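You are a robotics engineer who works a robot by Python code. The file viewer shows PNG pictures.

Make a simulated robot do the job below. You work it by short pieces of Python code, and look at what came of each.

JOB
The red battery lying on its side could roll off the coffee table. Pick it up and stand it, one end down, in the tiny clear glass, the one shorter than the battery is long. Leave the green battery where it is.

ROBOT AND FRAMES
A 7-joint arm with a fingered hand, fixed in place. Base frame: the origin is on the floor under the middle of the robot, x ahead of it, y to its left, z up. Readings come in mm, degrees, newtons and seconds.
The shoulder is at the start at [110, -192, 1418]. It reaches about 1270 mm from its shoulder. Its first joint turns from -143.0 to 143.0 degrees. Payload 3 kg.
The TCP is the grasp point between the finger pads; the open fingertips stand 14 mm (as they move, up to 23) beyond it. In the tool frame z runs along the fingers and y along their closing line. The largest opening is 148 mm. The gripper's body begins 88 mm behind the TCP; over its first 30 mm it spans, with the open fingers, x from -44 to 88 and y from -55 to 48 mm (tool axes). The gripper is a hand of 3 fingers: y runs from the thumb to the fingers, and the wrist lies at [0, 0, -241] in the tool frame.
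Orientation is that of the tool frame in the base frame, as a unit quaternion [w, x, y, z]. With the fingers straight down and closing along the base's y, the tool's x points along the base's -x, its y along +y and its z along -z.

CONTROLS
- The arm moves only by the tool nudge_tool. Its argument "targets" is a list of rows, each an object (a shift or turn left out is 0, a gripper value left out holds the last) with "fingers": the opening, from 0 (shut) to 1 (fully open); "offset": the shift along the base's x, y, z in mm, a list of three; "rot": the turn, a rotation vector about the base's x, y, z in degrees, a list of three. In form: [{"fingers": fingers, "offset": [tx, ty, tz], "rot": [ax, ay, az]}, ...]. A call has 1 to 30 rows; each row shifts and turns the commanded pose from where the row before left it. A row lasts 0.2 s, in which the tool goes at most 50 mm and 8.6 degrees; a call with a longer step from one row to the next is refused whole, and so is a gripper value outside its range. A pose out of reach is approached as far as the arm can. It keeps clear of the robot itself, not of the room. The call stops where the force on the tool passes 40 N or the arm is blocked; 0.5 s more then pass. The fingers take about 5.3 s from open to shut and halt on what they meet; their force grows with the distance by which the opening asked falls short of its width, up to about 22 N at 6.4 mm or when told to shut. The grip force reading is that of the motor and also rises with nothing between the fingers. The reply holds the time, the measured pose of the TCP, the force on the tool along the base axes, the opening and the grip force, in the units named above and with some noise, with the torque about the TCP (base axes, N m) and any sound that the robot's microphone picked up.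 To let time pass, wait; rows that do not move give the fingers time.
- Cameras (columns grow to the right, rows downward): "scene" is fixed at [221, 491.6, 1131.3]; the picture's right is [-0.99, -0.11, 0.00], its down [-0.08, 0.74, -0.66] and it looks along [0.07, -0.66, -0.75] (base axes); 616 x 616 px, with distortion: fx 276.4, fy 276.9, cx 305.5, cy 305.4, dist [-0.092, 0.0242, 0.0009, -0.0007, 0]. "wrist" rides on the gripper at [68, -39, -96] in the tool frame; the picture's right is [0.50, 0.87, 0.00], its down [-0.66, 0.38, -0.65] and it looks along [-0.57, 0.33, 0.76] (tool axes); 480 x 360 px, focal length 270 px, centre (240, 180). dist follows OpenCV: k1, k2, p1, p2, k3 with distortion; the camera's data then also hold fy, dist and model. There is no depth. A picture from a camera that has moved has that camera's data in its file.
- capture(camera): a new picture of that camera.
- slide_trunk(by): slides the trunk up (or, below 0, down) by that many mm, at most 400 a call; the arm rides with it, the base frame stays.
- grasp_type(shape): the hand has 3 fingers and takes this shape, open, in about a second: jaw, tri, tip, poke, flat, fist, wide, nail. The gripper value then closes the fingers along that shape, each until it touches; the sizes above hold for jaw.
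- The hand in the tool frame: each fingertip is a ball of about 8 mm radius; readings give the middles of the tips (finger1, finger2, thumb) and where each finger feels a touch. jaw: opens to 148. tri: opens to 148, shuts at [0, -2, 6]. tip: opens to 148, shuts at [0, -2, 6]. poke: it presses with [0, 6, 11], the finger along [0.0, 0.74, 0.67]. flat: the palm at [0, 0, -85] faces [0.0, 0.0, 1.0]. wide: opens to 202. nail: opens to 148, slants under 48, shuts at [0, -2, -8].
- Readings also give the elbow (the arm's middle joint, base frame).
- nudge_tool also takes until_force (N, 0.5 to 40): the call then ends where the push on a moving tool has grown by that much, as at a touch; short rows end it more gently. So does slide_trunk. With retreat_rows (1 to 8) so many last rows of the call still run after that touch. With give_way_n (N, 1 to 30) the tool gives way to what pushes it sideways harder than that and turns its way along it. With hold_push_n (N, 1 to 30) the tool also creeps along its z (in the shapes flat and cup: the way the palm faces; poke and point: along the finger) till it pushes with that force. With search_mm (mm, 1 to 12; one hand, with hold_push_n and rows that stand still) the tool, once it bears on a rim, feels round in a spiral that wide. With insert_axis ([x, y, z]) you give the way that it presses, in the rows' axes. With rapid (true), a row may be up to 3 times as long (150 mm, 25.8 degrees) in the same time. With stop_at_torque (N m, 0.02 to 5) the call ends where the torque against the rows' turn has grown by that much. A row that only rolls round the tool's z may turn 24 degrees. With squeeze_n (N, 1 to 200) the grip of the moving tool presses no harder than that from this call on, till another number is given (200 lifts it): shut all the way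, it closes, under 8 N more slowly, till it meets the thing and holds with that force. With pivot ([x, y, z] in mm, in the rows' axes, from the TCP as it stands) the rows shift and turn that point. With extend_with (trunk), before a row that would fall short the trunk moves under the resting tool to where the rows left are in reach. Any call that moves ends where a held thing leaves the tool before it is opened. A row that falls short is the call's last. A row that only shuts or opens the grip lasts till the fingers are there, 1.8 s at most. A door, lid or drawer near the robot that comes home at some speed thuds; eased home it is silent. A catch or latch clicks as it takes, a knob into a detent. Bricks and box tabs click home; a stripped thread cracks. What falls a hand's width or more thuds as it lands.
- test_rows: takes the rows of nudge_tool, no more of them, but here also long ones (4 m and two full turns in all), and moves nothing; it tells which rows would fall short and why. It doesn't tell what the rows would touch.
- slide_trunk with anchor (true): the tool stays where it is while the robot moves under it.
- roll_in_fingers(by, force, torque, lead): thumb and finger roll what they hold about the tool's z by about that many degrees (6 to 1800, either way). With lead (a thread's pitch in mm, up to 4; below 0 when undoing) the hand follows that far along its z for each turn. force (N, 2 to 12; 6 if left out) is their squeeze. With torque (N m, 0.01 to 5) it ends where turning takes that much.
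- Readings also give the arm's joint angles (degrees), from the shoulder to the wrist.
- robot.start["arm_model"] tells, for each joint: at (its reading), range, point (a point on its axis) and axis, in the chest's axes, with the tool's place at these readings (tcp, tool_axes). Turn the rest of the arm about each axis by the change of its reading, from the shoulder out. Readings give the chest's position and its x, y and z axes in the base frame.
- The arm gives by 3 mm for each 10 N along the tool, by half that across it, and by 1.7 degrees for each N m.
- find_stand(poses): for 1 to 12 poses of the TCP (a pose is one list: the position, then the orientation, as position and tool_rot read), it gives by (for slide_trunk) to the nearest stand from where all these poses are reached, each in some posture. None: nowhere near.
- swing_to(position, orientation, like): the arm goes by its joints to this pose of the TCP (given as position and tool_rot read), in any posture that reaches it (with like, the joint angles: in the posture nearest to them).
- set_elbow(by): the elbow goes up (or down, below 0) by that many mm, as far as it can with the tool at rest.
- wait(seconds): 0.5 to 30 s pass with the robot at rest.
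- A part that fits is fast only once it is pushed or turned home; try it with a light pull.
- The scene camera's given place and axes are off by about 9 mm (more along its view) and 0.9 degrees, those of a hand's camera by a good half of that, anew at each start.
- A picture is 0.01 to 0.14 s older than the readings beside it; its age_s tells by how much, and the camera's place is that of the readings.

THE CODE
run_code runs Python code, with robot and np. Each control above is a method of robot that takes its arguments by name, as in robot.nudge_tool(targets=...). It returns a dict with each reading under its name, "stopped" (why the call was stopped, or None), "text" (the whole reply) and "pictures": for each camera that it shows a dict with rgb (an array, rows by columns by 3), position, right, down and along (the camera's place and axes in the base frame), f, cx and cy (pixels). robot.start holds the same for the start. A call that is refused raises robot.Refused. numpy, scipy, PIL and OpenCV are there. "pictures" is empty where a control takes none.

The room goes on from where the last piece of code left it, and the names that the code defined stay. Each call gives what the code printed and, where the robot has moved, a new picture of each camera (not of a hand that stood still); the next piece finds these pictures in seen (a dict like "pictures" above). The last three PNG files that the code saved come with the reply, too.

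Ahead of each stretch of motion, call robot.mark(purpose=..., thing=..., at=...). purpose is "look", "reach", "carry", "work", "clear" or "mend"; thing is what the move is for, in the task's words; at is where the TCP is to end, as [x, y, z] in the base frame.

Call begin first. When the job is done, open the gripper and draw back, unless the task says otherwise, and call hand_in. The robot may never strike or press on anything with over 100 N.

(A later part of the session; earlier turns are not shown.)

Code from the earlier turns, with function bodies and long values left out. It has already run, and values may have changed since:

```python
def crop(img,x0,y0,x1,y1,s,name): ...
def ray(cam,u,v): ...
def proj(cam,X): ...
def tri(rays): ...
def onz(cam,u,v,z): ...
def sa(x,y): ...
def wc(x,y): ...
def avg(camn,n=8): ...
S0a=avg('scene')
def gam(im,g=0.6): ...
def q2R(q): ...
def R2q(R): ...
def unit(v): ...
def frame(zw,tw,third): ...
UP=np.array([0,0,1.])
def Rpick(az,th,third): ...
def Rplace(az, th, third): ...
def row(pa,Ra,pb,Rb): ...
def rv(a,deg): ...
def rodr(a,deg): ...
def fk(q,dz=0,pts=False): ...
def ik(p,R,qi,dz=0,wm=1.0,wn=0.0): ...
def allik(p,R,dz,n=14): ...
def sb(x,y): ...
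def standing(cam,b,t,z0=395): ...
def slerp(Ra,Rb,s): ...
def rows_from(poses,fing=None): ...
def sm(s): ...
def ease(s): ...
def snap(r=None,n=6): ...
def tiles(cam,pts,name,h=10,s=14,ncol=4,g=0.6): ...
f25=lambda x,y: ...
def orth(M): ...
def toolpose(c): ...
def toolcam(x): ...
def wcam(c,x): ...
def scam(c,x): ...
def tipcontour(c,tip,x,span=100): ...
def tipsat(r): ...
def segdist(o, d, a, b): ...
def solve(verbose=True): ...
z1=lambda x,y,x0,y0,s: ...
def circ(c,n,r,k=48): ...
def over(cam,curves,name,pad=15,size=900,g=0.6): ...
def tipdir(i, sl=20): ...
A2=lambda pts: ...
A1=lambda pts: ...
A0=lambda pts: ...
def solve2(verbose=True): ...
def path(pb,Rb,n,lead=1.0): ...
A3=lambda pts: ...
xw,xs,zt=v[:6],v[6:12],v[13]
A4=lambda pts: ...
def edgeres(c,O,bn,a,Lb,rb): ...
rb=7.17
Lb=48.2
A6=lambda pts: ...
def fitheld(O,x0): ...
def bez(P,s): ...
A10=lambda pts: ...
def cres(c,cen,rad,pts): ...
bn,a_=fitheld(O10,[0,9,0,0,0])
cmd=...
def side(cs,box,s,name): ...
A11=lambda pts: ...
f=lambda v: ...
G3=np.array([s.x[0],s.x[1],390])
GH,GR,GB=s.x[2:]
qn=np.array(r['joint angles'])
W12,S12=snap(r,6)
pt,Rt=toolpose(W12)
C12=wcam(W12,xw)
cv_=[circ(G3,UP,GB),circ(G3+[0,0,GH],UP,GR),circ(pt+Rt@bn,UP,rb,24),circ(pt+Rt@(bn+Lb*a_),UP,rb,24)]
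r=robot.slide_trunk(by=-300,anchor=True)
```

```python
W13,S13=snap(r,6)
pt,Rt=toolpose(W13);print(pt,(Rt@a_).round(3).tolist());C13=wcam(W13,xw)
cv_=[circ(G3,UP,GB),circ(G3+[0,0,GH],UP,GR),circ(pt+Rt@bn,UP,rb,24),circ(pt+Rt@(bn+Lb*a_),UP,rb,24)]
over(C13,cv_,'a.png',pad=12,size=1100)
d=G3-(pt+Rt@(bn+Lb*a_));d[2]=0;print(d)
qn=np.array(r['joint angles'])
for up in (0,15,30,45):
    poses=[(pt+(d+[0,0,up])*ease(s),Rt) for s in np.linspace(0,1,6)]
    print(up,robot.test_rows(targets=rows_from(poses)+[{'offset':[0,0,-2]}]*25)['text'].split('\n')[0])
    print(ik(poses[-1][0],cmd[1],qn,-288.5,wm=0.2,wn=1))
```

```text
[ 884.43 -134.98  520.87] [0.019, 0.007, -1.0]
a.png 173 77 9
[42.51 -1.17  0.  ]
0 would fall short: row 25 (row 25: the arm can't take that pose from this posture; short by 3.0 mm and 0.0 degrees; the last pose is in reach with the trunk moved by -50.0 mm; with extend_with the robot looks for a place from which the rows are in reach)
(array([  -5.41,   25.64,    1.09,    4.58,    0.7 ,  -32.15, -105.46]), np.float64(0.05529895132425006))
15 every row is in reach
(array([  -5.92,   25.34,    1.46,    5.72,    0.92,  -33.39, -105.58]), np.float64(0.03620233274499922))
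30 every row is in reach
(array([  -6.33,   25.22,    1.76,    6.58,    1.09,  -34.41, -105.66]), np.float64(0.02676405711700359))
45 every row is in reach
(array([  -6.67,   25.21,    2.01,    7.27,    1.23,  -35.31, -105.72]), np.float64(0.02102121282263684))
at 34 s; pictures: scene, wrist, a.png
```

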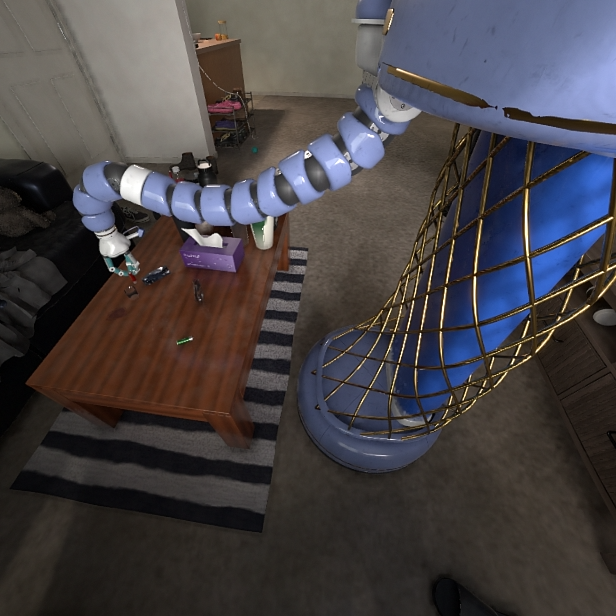

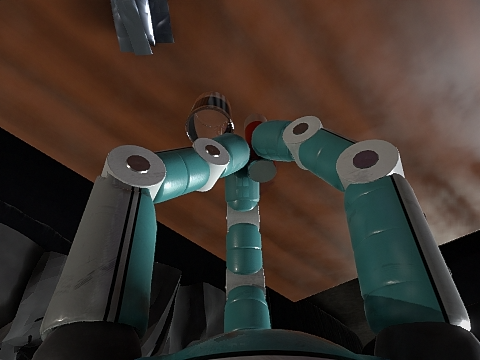

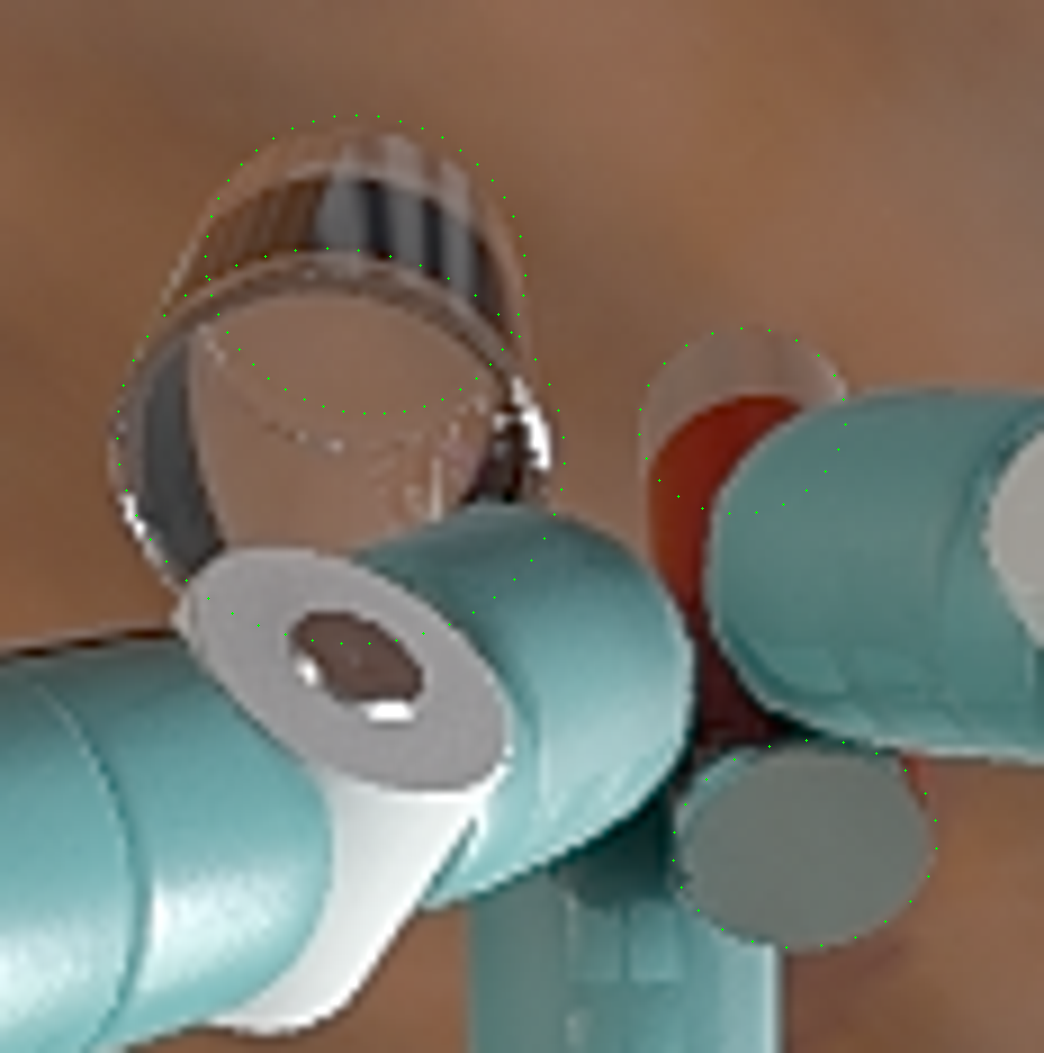

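```python
d=d+[0.6,0,0]
poses=[(pt+d*ease(s),Rt) for s in np.linspace(0,1,6)]
robot.mark(purpose='carry',thing='red battery',at=[927,-136,446])
r=robot.nudge_tool(targets=rows_from(poses));print(r['text'])
if r['stopped'] is None:
    r=robot.slide_trunk(by=-34);print(r['text'])
```

```text
t: 35.6
position: [929.1, -136.4, 522.6]
tool_rot: [-0.01, -0.162, 0.987, 0.003]
force: [-0.3, -0.4, -0.1]
wrist_torque: [-0.04, 0.01, -0.01]
opening: 12.2
grip_force: 6.5
shape: jaw
fingertips: [[12.8, 3.9, 5.2], [-12.0, 4.5, 5.6], [-0.3, -8.4, 3.3]]
touch: [[7.0, 4.6, 5.6], [-5.8, 5.0, 5.1], -]
joint angles: [-6.4, 25.1, 1.7, 5.8, 1.1, -33.2, -105.4]
elbow: [671.6, -151.8, 843.2]
joints allow a turn about the tool's z of: [280.0, -70.0]
trunk travel left (down, up): [-245.0, 645.0]
chest position: [3.8, -0.8, 1039.9]
chest axes: [[1.0, 0.0001, -0.0024], [-0.0001, 1.0, 0.0011], [0.0024, -0.0011, 1.0]]
t: 36.5
position: [928.5, -136.5, 489.1]
tool_rot: [-0.008, -0.162, 0.987, 0.003]
force: [-0.8, -0.1, -0.2]
wrist_torque: [0.02, 0.04, 0.02]
opening: 12.2
grip_force: 6.0
shape: jaw
fingertips: [[12.8, 3.9, 5.2], [-12.0, 4.5, 5.6], [-0.3, -8.4, 3.3]]
touch: [[6.9, 5.4, 4.4], [-5.5, 5.2, 5.7], -]
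joint angles: [-6.5, 25.0, 1.8, 5.9, 1.1, -33.2, -105.4]
elbow: [670.5, -150.3, 808.3]
trunk travel left (down, up): [-211.0, 679.0]
chest position: [1.7, -1.8, 1007.8]
chest axes: [[1.0, 0.0, -0.0025], [0.0, 1.0, 0.0011], [0.0025, -0.0011, 1.0]]
at 37 s; pictures: scene, wrist
```

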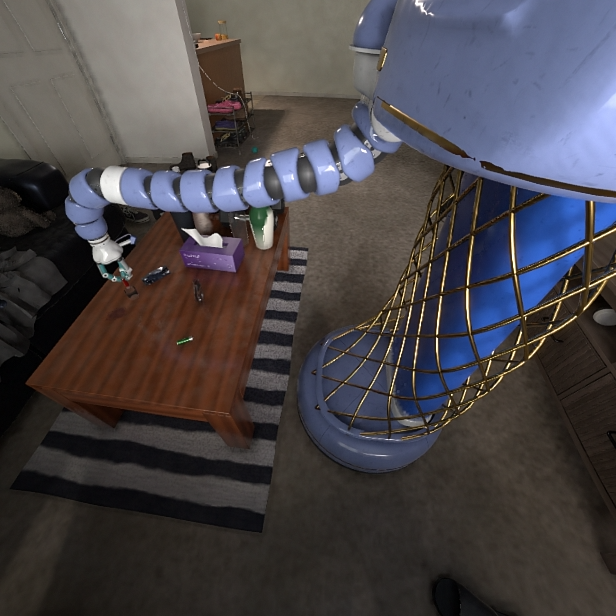

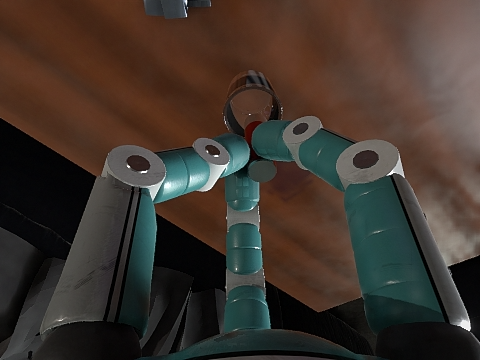

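```python
W14,S14=snap(r,6)
pt,Rt=toolpose(W14);print(pt);C14=wcam(W14,xw)
print('bottom',pt+Rt@(bn+Lb*a_),(Rt@a_).round(3).tolist())
cv_=[circ(G3,UP,GB),circ(G3+[0,0,GH],UP,GR),circ(pt+Rt@bn,UP,rb,24),circ(pt+Rt@(bn+Lb*a_),UP,rb,24)]
over(C14,cv_,'a.png',pad=12,size=1100);over(scam(S14,xs),cv_,'b.png',pad=10)
```

```text
[ 928.82 -136.32  489.5 ]
bottom [ 927.05 -127.71  440.85] [0.019, 0.006, -1.0]
a.png 213 55 7
b.png 111 265 20
at 37 s; pictures: a.png, b.png
```

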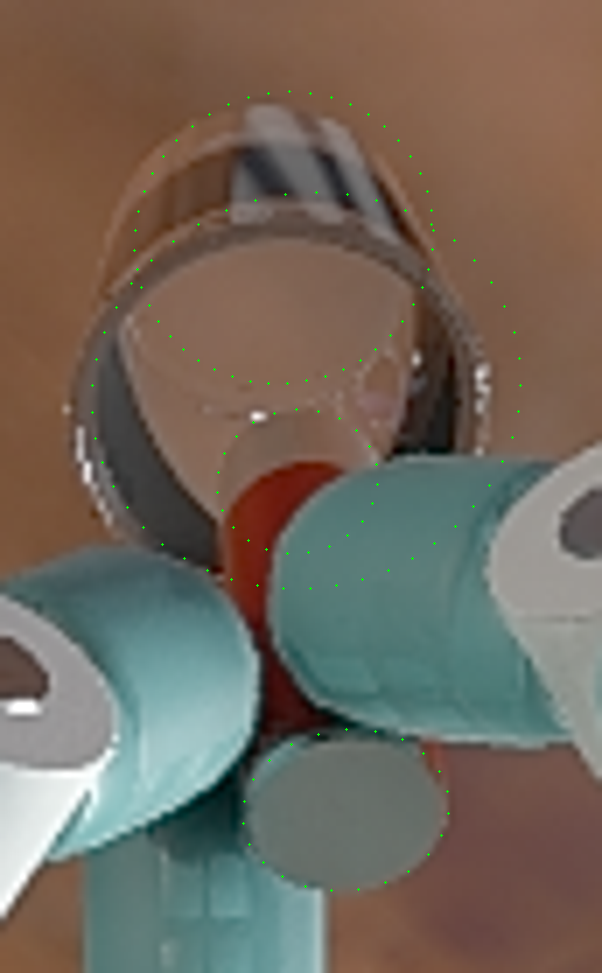

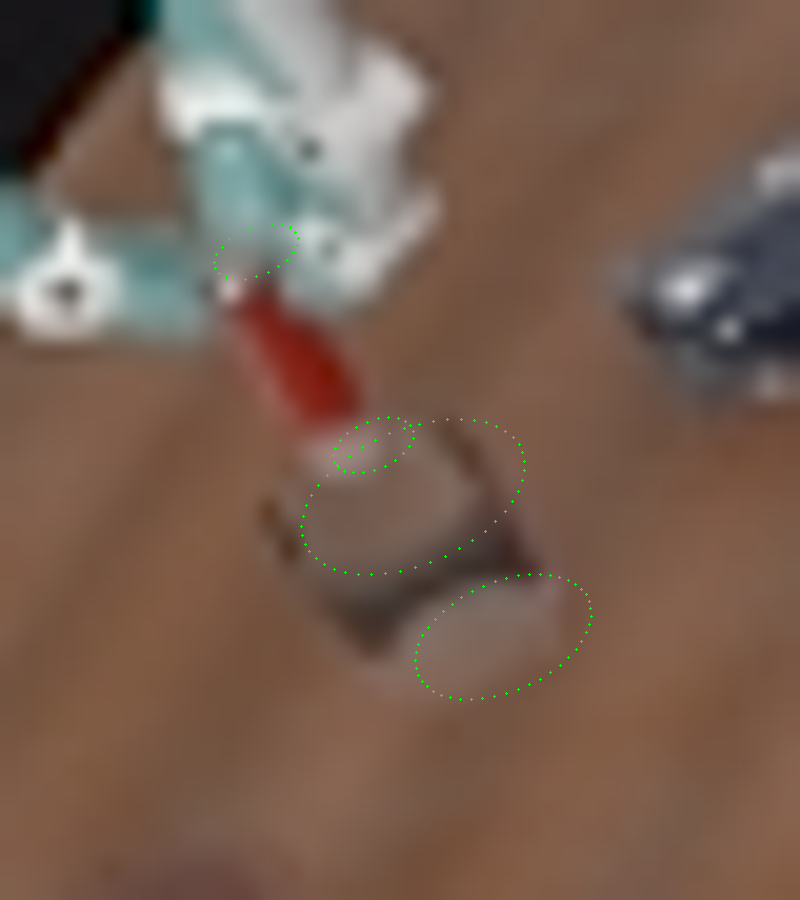

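```python
r=robot.slide_trunk(by=-34,until_force=3);print(r['text'])
```

```text
t: 39.5
position: [928.3, -135.7, 455.8]
tool_rot: [-0.008, -0.162, 0.987, 0.003]
force: [-0.4, -0.5, 0.0]
wrist_torque: [-0.01, -0.03, 0.01]
opening: 12.2
grip_force: 6.1
shape: jaw
fingertips: [[12.8, 3.9, 5.2], [-12.0, 4.5, 5.6], [-0.3, -8.4, 3.3]]
touch: [[6.6, 5.1, 4.8], [-5.8, 4.6, 5.2], -]
joint angles: [-6.4, 24.9, 1.8, 6.0, 1.1, -33.2, -105.4]
elbow: [670.2, -155.5, 775.5]
trunk travel left (down, up): [-177.0, 713.0]
chest position: [1.8, -0.4, 975.6]
chest axes: [[1.0, 0.0, -0.0024], [0.0, 1.0, 0.0011], [0.0024, -0.0011, 1.0]]
at 39 s; pictures: scene, wrist
```

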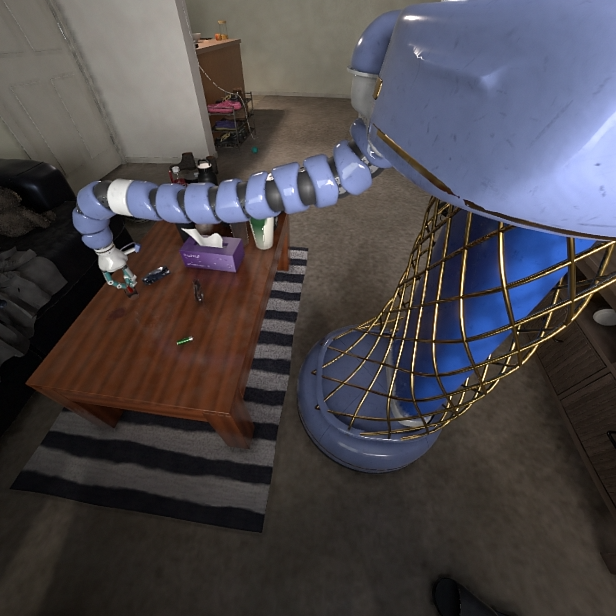

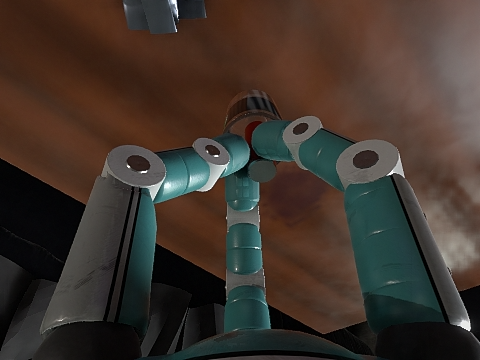

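```python
W15,S15=snap(r,6)
pt,Rt=toolpose(W15);print(pt);C15=wcam(W15,xw)
print('bottom',pt+Rt@(bn+Lb*a_),(Rt@a_).round(3).tolist())
Gc=pt+Rt@(bn+Lb*a_);Gc[2]=390
cv_=[circ(Gc,UP,GB),circ(Gc+[0,0,GH],UP,GR),circ(pt+Rt@bn,UP,rb,24),circ(pt+Rt@(bn+Lb*a_),UP,rb,24)]
over(C15,cv_,'a.png',pad=12,size=1100);over(scam(S15,xs),cv_,'b.png',pad=10)
print(robot.test_rows(targets=[{'offset':[0,0,-.8]}]*20)['text'])
```

```text
[ 928.74 -135.34  454.4 ]
bottom [ 927.05 -126.71  405.76] [0.021, 0.007, -1.0]
a.png 209 76 9
b.png 115 272 23
every row is in reach
fingertips at the last pose, as now bent (base frame): [[914.0, -137.0, 434.0], [938.0, -129.0, 434.0], [931.0, -144.0, 436.0]]
at 39 s; pictures: scene, wrist, a.png, b.png
```

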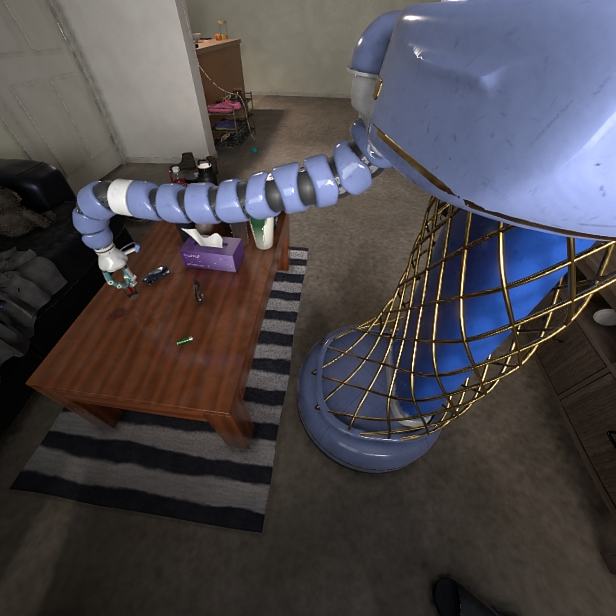

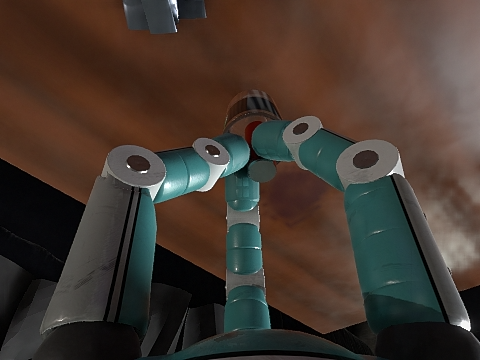

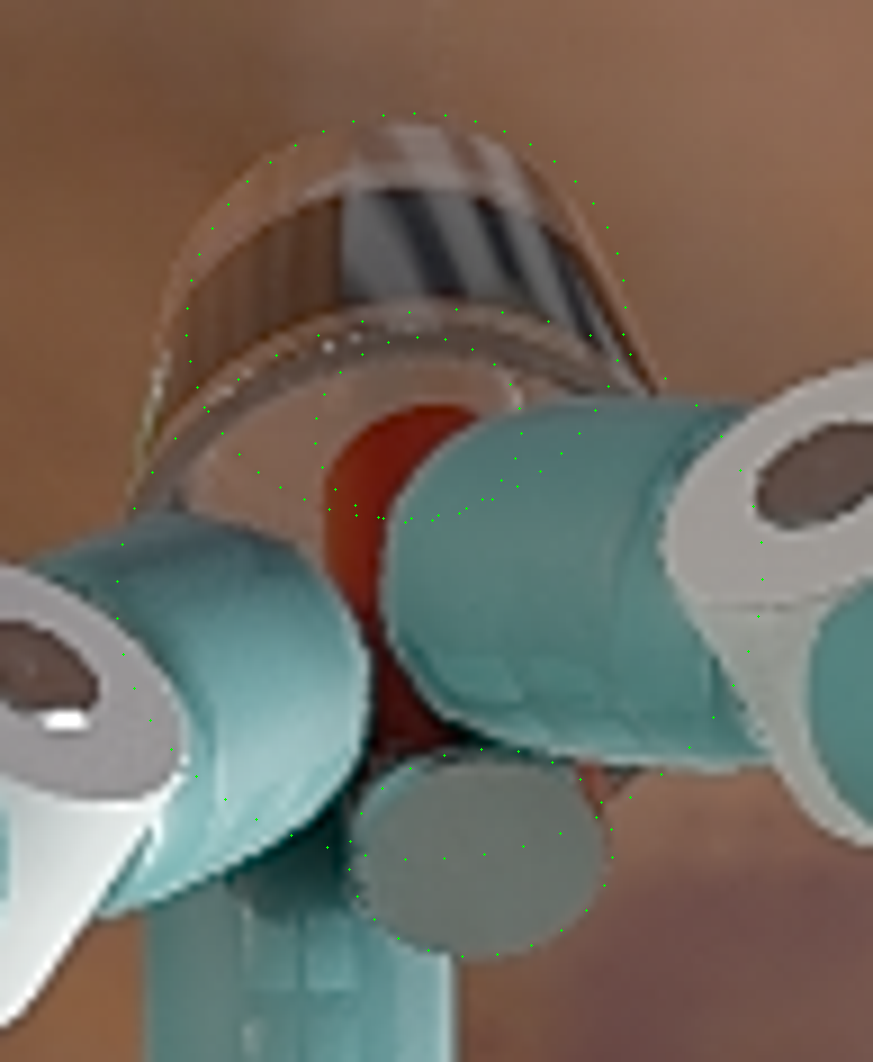

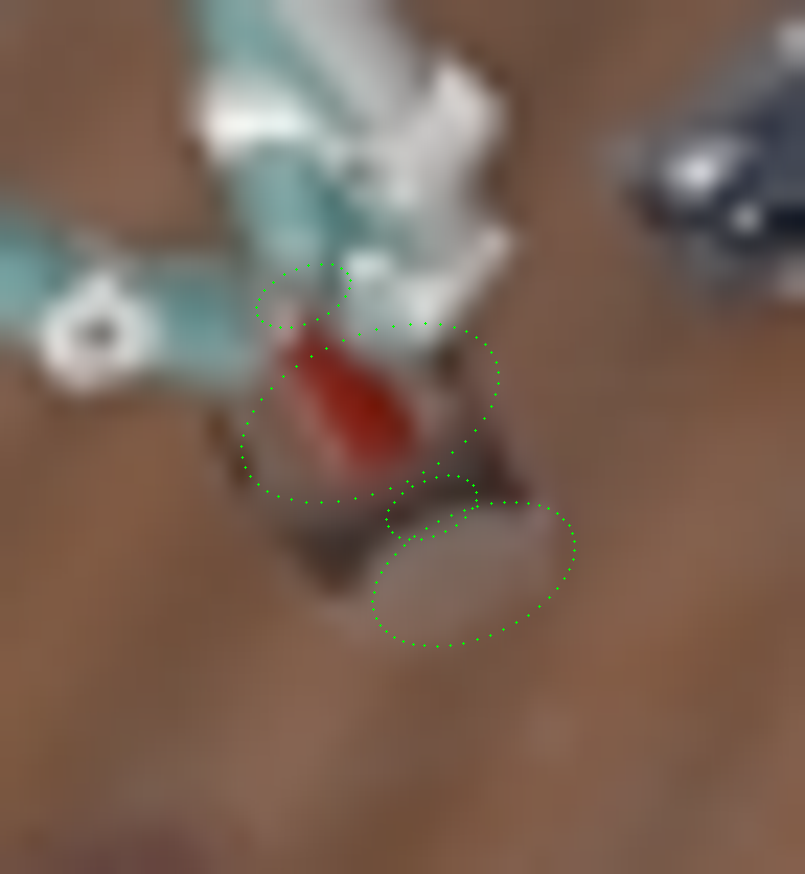

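```python
r=robot.nudge_tool(targets=[{'offset':[0.3,-0.3,-1.2]}]+[{'offset':[0,0,-.7]}]*14,until_force=1.5);print(r['text'])
W16,S16=snap(r,6)
pt,Rt=toolpose(W16);print(pt);C16=wcam(W16,xw)
print('bottom',pt+Rt@(bn+Lb*a_),(Rt@a_).round(3).tolist())
Gc=pt+Rt@(bn+Lb*a_);Gc[2]=390
cv_=[circ(Gc,UP,GB),circ(Gc+[0,0,GH],UP,GR),circ(pt+Rt@bn,UP,rb,24),circ(pt+Rt@(bn+Lb*a_),UP,rb,24)]
over(C16,cv_,'a.png',pad=12,size=1100)
```

```text
t: 42.7
position: [927.8, -136.0, 445.4]
tool_rot: [-0.009, -0.162, 0.987, 0.003]
force: [0.2, 0.1, 1.1]
wrist_torque: [0.01, -0.01, -0.01]
opening: 12.2
grip_force: 6.3
shape: jaw
fingertips: [[12.8, 3.9, 5.2], [-12.0, 4.5, 5.6], [-0.3, -8.4, 3.3]]
touch: [[6.8, 5.1, 5.2], [-6.1, 5.3, 4.7], -]
joint angles: [-6.3, 25.1, 1.7, 5.3, 1.0, -32.5, -105.4]
elbow: [671.9, -148.4, 777.4]
joints allow a turn about the tool's z of: [280.0, -70.0]
trunk travel left (down, up): [-178.0, 712.0]
chest position: [1.7, -0.3, 975.6]
chest axes: [[1.0, 0.0, -0.0024], [0.0, 1.0, 0.0011], [0.0024, -0.0011, 1.0]]
stopped in row 14: the force on the tool changed by as much as was asked; the commanded pose now lies on the row's line, as far along as the tool got
[ 928.35 -136.53  446.06]
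bottom [ 926.56 -127.95  397.41] [0.019, 0.006, -1.0]
a.png 209 81 9
at 43 s; pictures: scene, wrist, a.png
```

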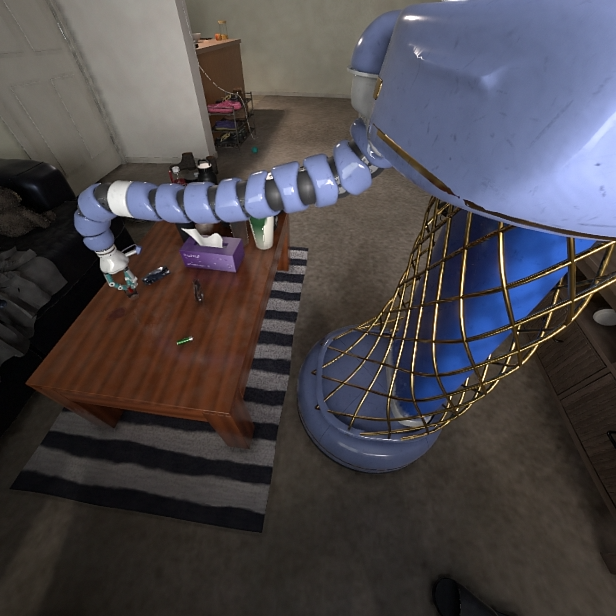

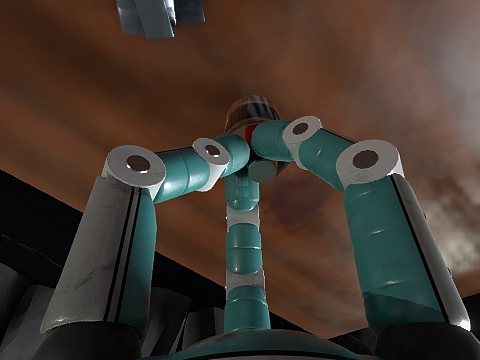

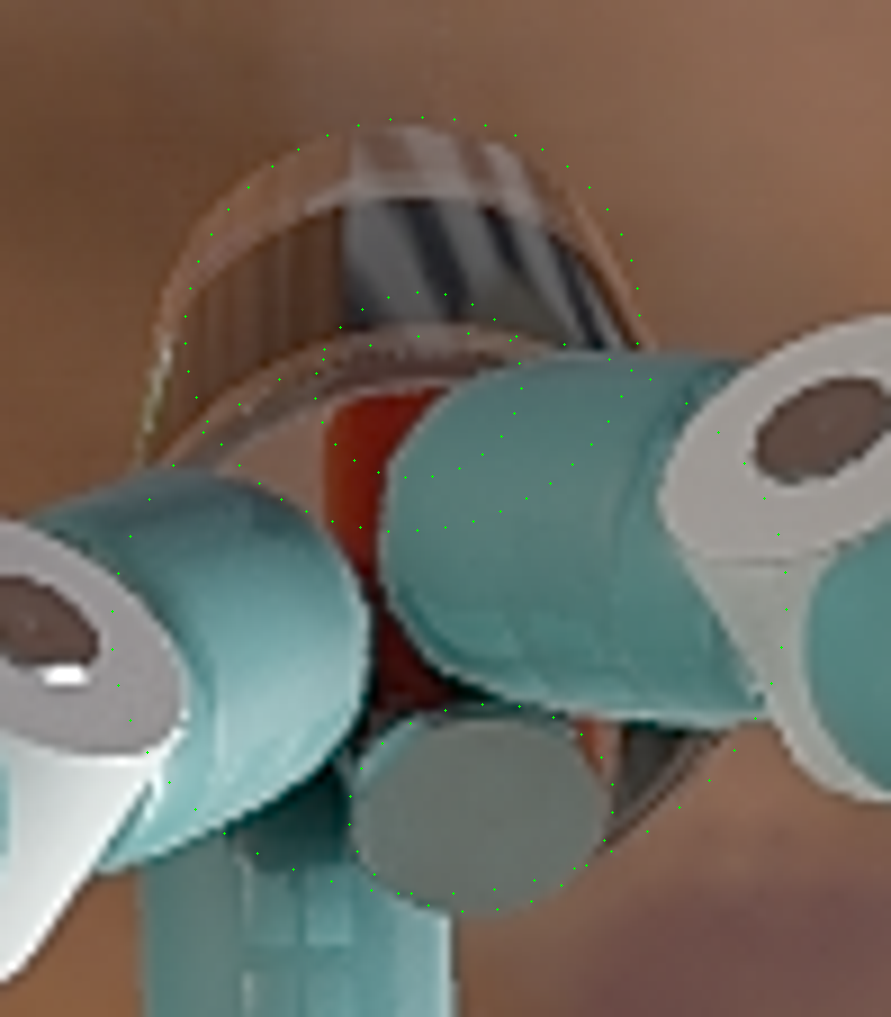

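```python
robot.mark(purpose='clear',thing='red battery',at=[880,-140,560])
r=robot.nudge_tool(targets=[{'offset':[1.2,-1.7,0]},{'offset':[0,0,0]},{'fingers':28/148}]);print(r['text'])
```

```text
t: 44.0
position: [930.3, -138.8, 446.1]
tool_rot: [-0.009, -0.162, 0.987, 0.003]
force: [-0.3, 0.2, 0.0]
mean force: [-0.01, 0.05, 0.11]
wrist_torque: [-0.02, -0.01, 0.02]
opening: 28.4
grip_force: 0.0
shape: jaw
fingertips: [[19.5, 11.7, 6.0], [-19.2, 11.4, 6.4], [-0.2, -22.5, 5.9]]
joint angles: [-6.2, 25.3, 1.7, 5.0, 1.0, -32.3, -105.6]
elbow: [672.7, -150.7, 778.3]
joints allow a turn about the tool's z of: [280.0, -70.0]
trunk travel left (down, up): [-178.0, 712.0]
chest position: [1.8, -0.4, 975.6]
chest axes: [[1.0, 0.0, -0.0024], [0.0, 1.0, 0.0011], [0.0024, -0.0011, 1.0]]
at 44 s; pictures: scene, wrist
```

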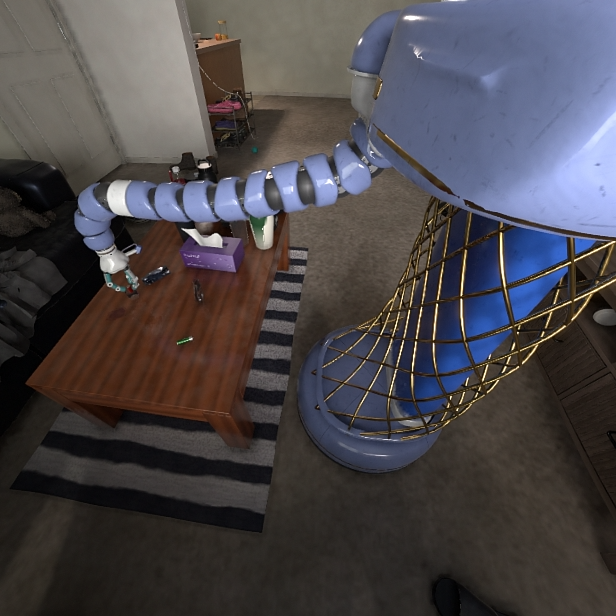

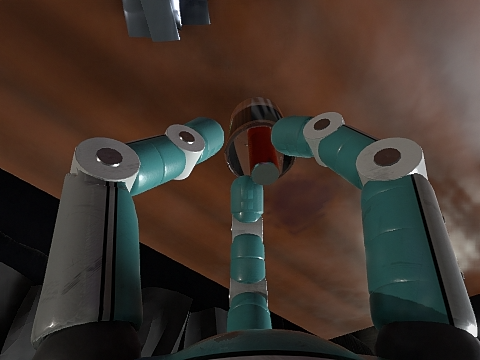

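```python
W17,S17=snap(r,6)
pt,Rt=toolpose(W17);print(pt);C17=wcam(W17,xw)
over(C17,cv_,'a.png',pad=25,size=1100)
crop(gam(S17['rgb']),100,260,160,315,15,'b.png')
P_=[bez([pt,pt+[0,0,30],pt+[-2,0,45],pt+[-14,0,55]],ease(s)) for s in np.linspace(0,1,8)]
print(robot.test_rows(targets=rows_from([(p,Rt) for p in P_]))['text'])
```

```text
[ 929.01 -140.09  446.47]
a.png 201 71 7
every row is in reach
fingertips at the last pose, as now bent (base frame): [[894.0, -134.0, 496.0], [930.0, -122.0, 496.0], [923.0, -159.0, 496.0]]
at 44 s; pictures: scene, wrist, a.png, b.png
```

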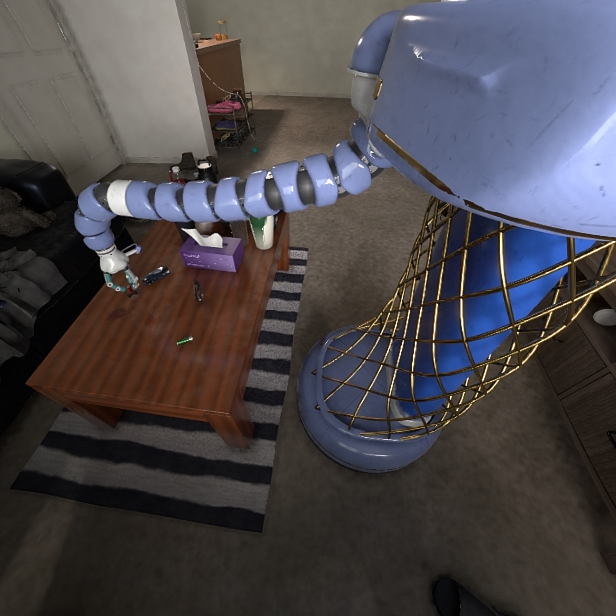

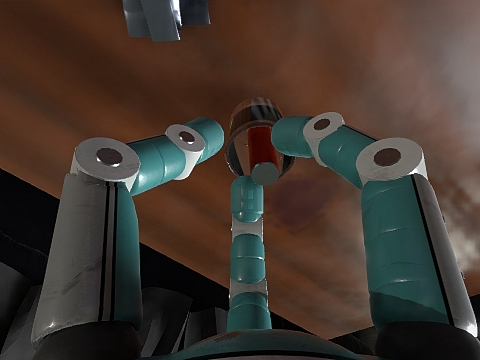

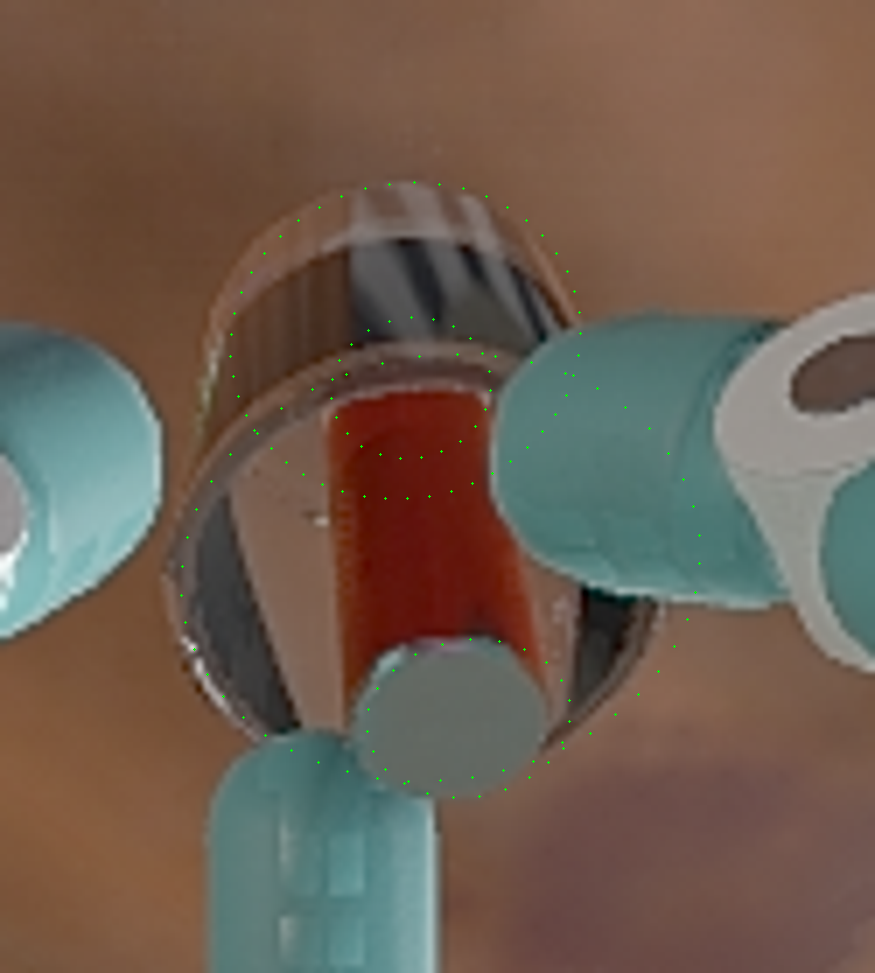

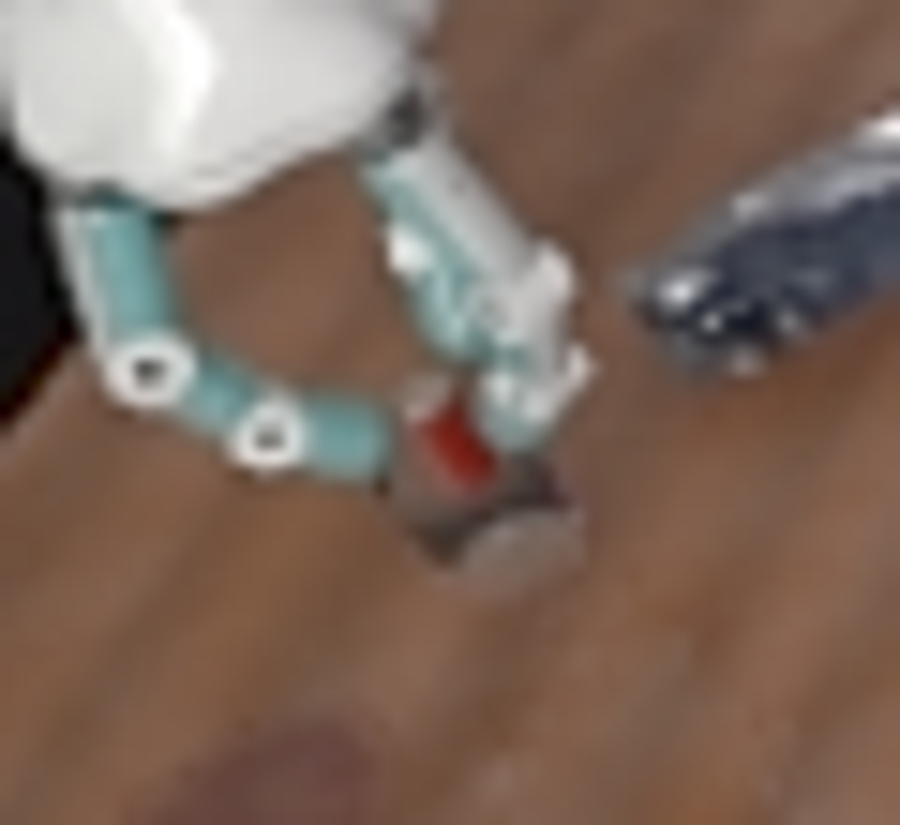

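```python
n=14;ss=np.linspace(0,1,n+1)
poses=[(bez([pt,pt+[0,0,60],pt+[-5,0,110],pt+[-50,0,150]],0.25*s+0.75*sm(s)),rv([0,1,0],-26*sm((s-.2)/.8))@Rt) for s in ss]
rws=rows_from(poses,np.interp(np.arange(1,n+1),[0,1,n],[28/148,28/148,1]))
tt=robot.test_rows(targets=rws)['text'];print(tt);print(np.array([p for p,R in poses]).round())
q,e=ik(*poses[-1],np.array(r['joint angles']),-357,wm=.2,wn=1);print(q,e,fk(q,-357,True)[2].round())
if tt.startswith('every') and fk(q,-357,True)[2][:12,2].min()>640:
    robot.mark(purpose='clear',thing='red battery',at=[float(x) for x in poses[-1][0]])
    r=robot.nudge_tool(targets=rws);print(r['text'])
```

```text
every row is in reach
fingertips at the last pose, as now bent (base frame): [[863.0, -134.0, 583.0], [895.0, -122.0, 598.0], [889.0, -159.0, 595.0]]
[[ 929. -140.  446.]
 [ 929. -140.  452.]
 [ 929. -140.  460.]
 [ 929. -140.  471.]
 [ 928. -140.  485.]
 [ 927. -140.  499.]
 [ 924. -140.  514.]
 [ 921. -140.  529.]
 [ 916. -140.  543.]
 [ 910. -140.  557.]
 [ 903. -140.  569.]
 [ 896. -140.  579.]
 [ 889. -140.  587.]
 [ 883. -140.  593.]
 [ 879. -140.  596.]]
[-19.71  14.86  21.65  24.49  36.78 -39.   -88.54] 0.021793548734254185 [[ 109. -192. 1061.]
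 [ 109. -192.  975.]
 [ 128. -185.  899.]
 [ 166. -172.  830.]
 [ 218. -153.  773.]
 [ 277. -163.  720.]
 [ 334. -201.  679.]
 [ 407. -227.  665.]
 [ 485. -237.  680.]
 [ 552. -230.  722.]
 [ 597. -205.  783.]
 [ 635. -185.  834.]
 [ 708. -158.  851.]
 [ 777. -141.  815.]
 [ 803. -141.  760.]]
t: 48.2
position: [880.9, -137.8, 597.7]
tool_rot: [0.212, -0.159, 0.963, -0.038]
force: [0.0, 0.4, -0.4]
wrist_torque: [0.02, 0.04, 0.0]
opening: 147.9
grip_force: 0.3
shape: jaw
fingertips: [[71.0, 41.5, 6.2], [-71.6, 41.2, 5.4], [-0.2, -82.6, 6.0]]
joint angles: [-22.5, 14.9, 24.0, 24.0, 39.5, -38.6, -87.8]
elbow: [553.2, -229.0, 728.7]
joints allow a turn about the tool's z of: [260.0, -80.0]
trunk travel left (down, up): [-178.0, 712.0]
chest position: [2.3, -1.0, 976.8]
chest axes: [[1.0, 0.0, -0.0019], [0.0, 1.0, 0.0012], [0.0019, -0.0012, 1.0]]
at 48 s; pictures: scene, wrist
```

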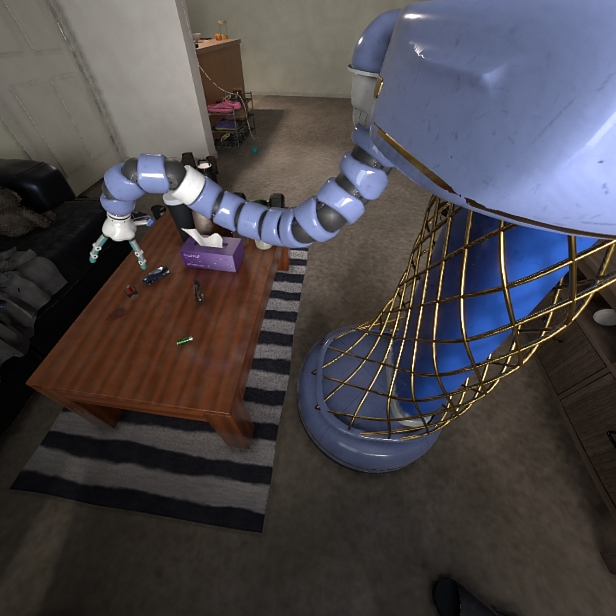

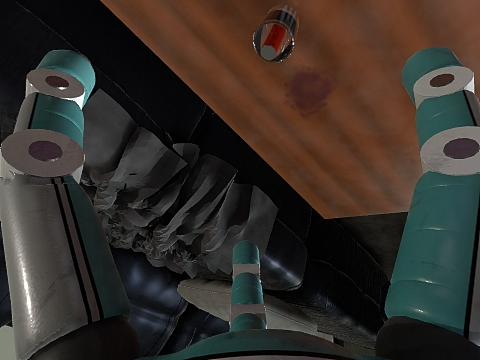

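```python
W18,S18=snap(r,6);C18=wcam(W18,xw)
over(C18,cv_,'a.png',pad=12,size=900)
side([S0a,S18],(100,150,300,370),4,'b.png')
```

```text
a.png 240 -10 10
at 48 s; pictures: a.png, b.png
```

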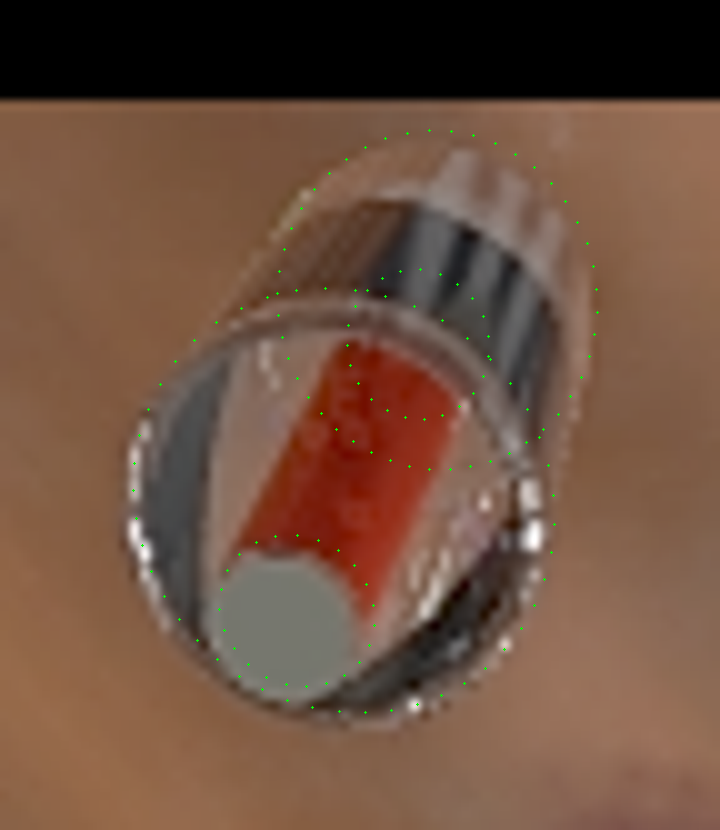

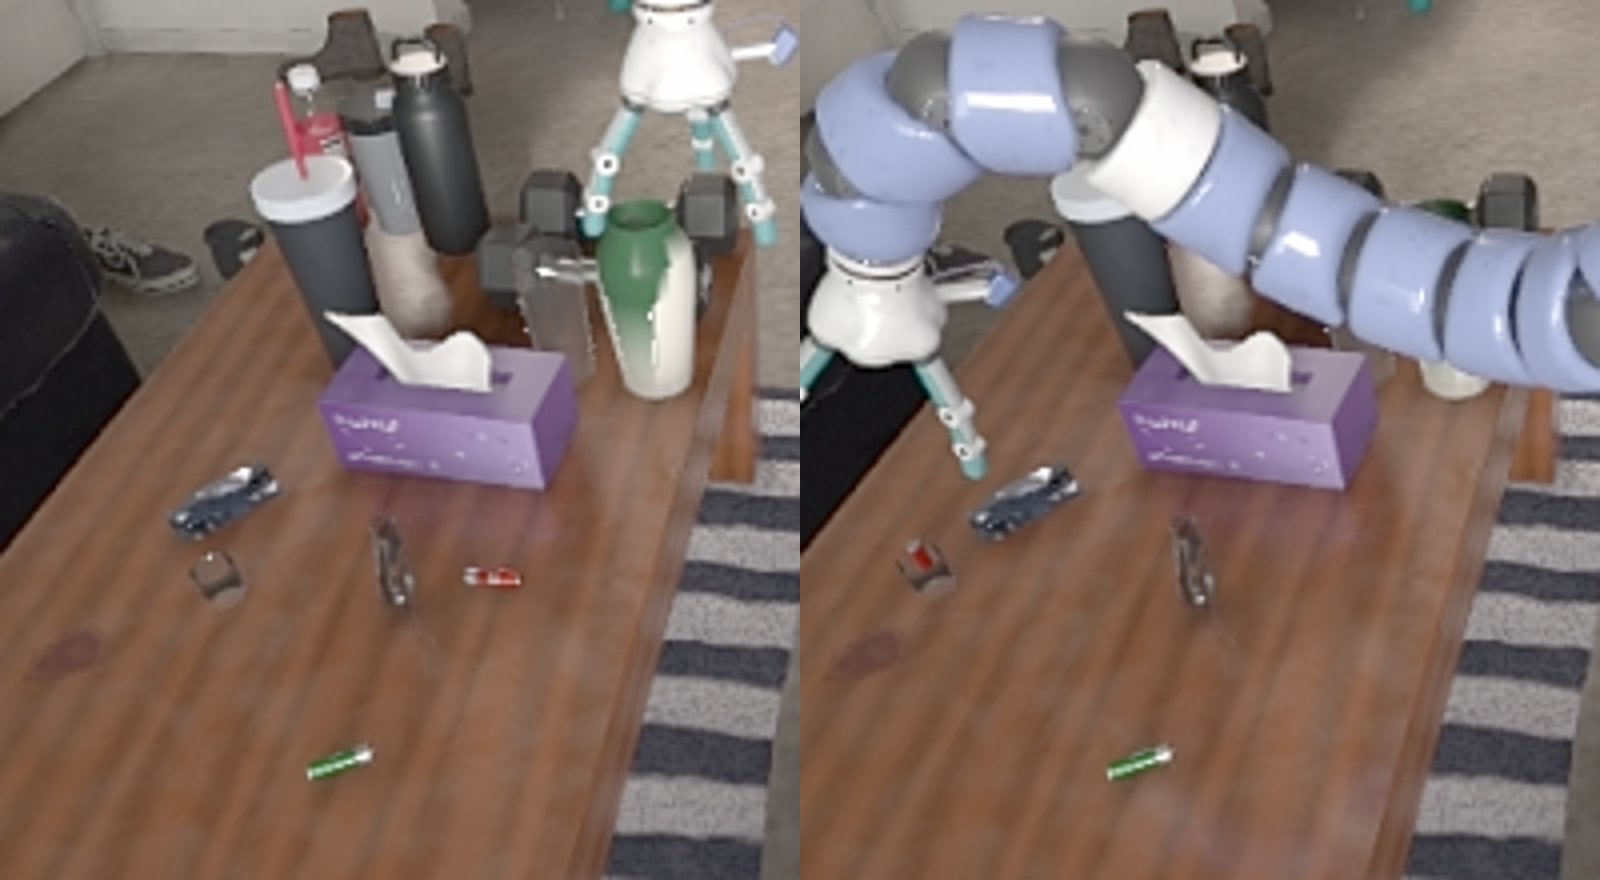

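Request:
hand_in()

```text
Handed in.
```

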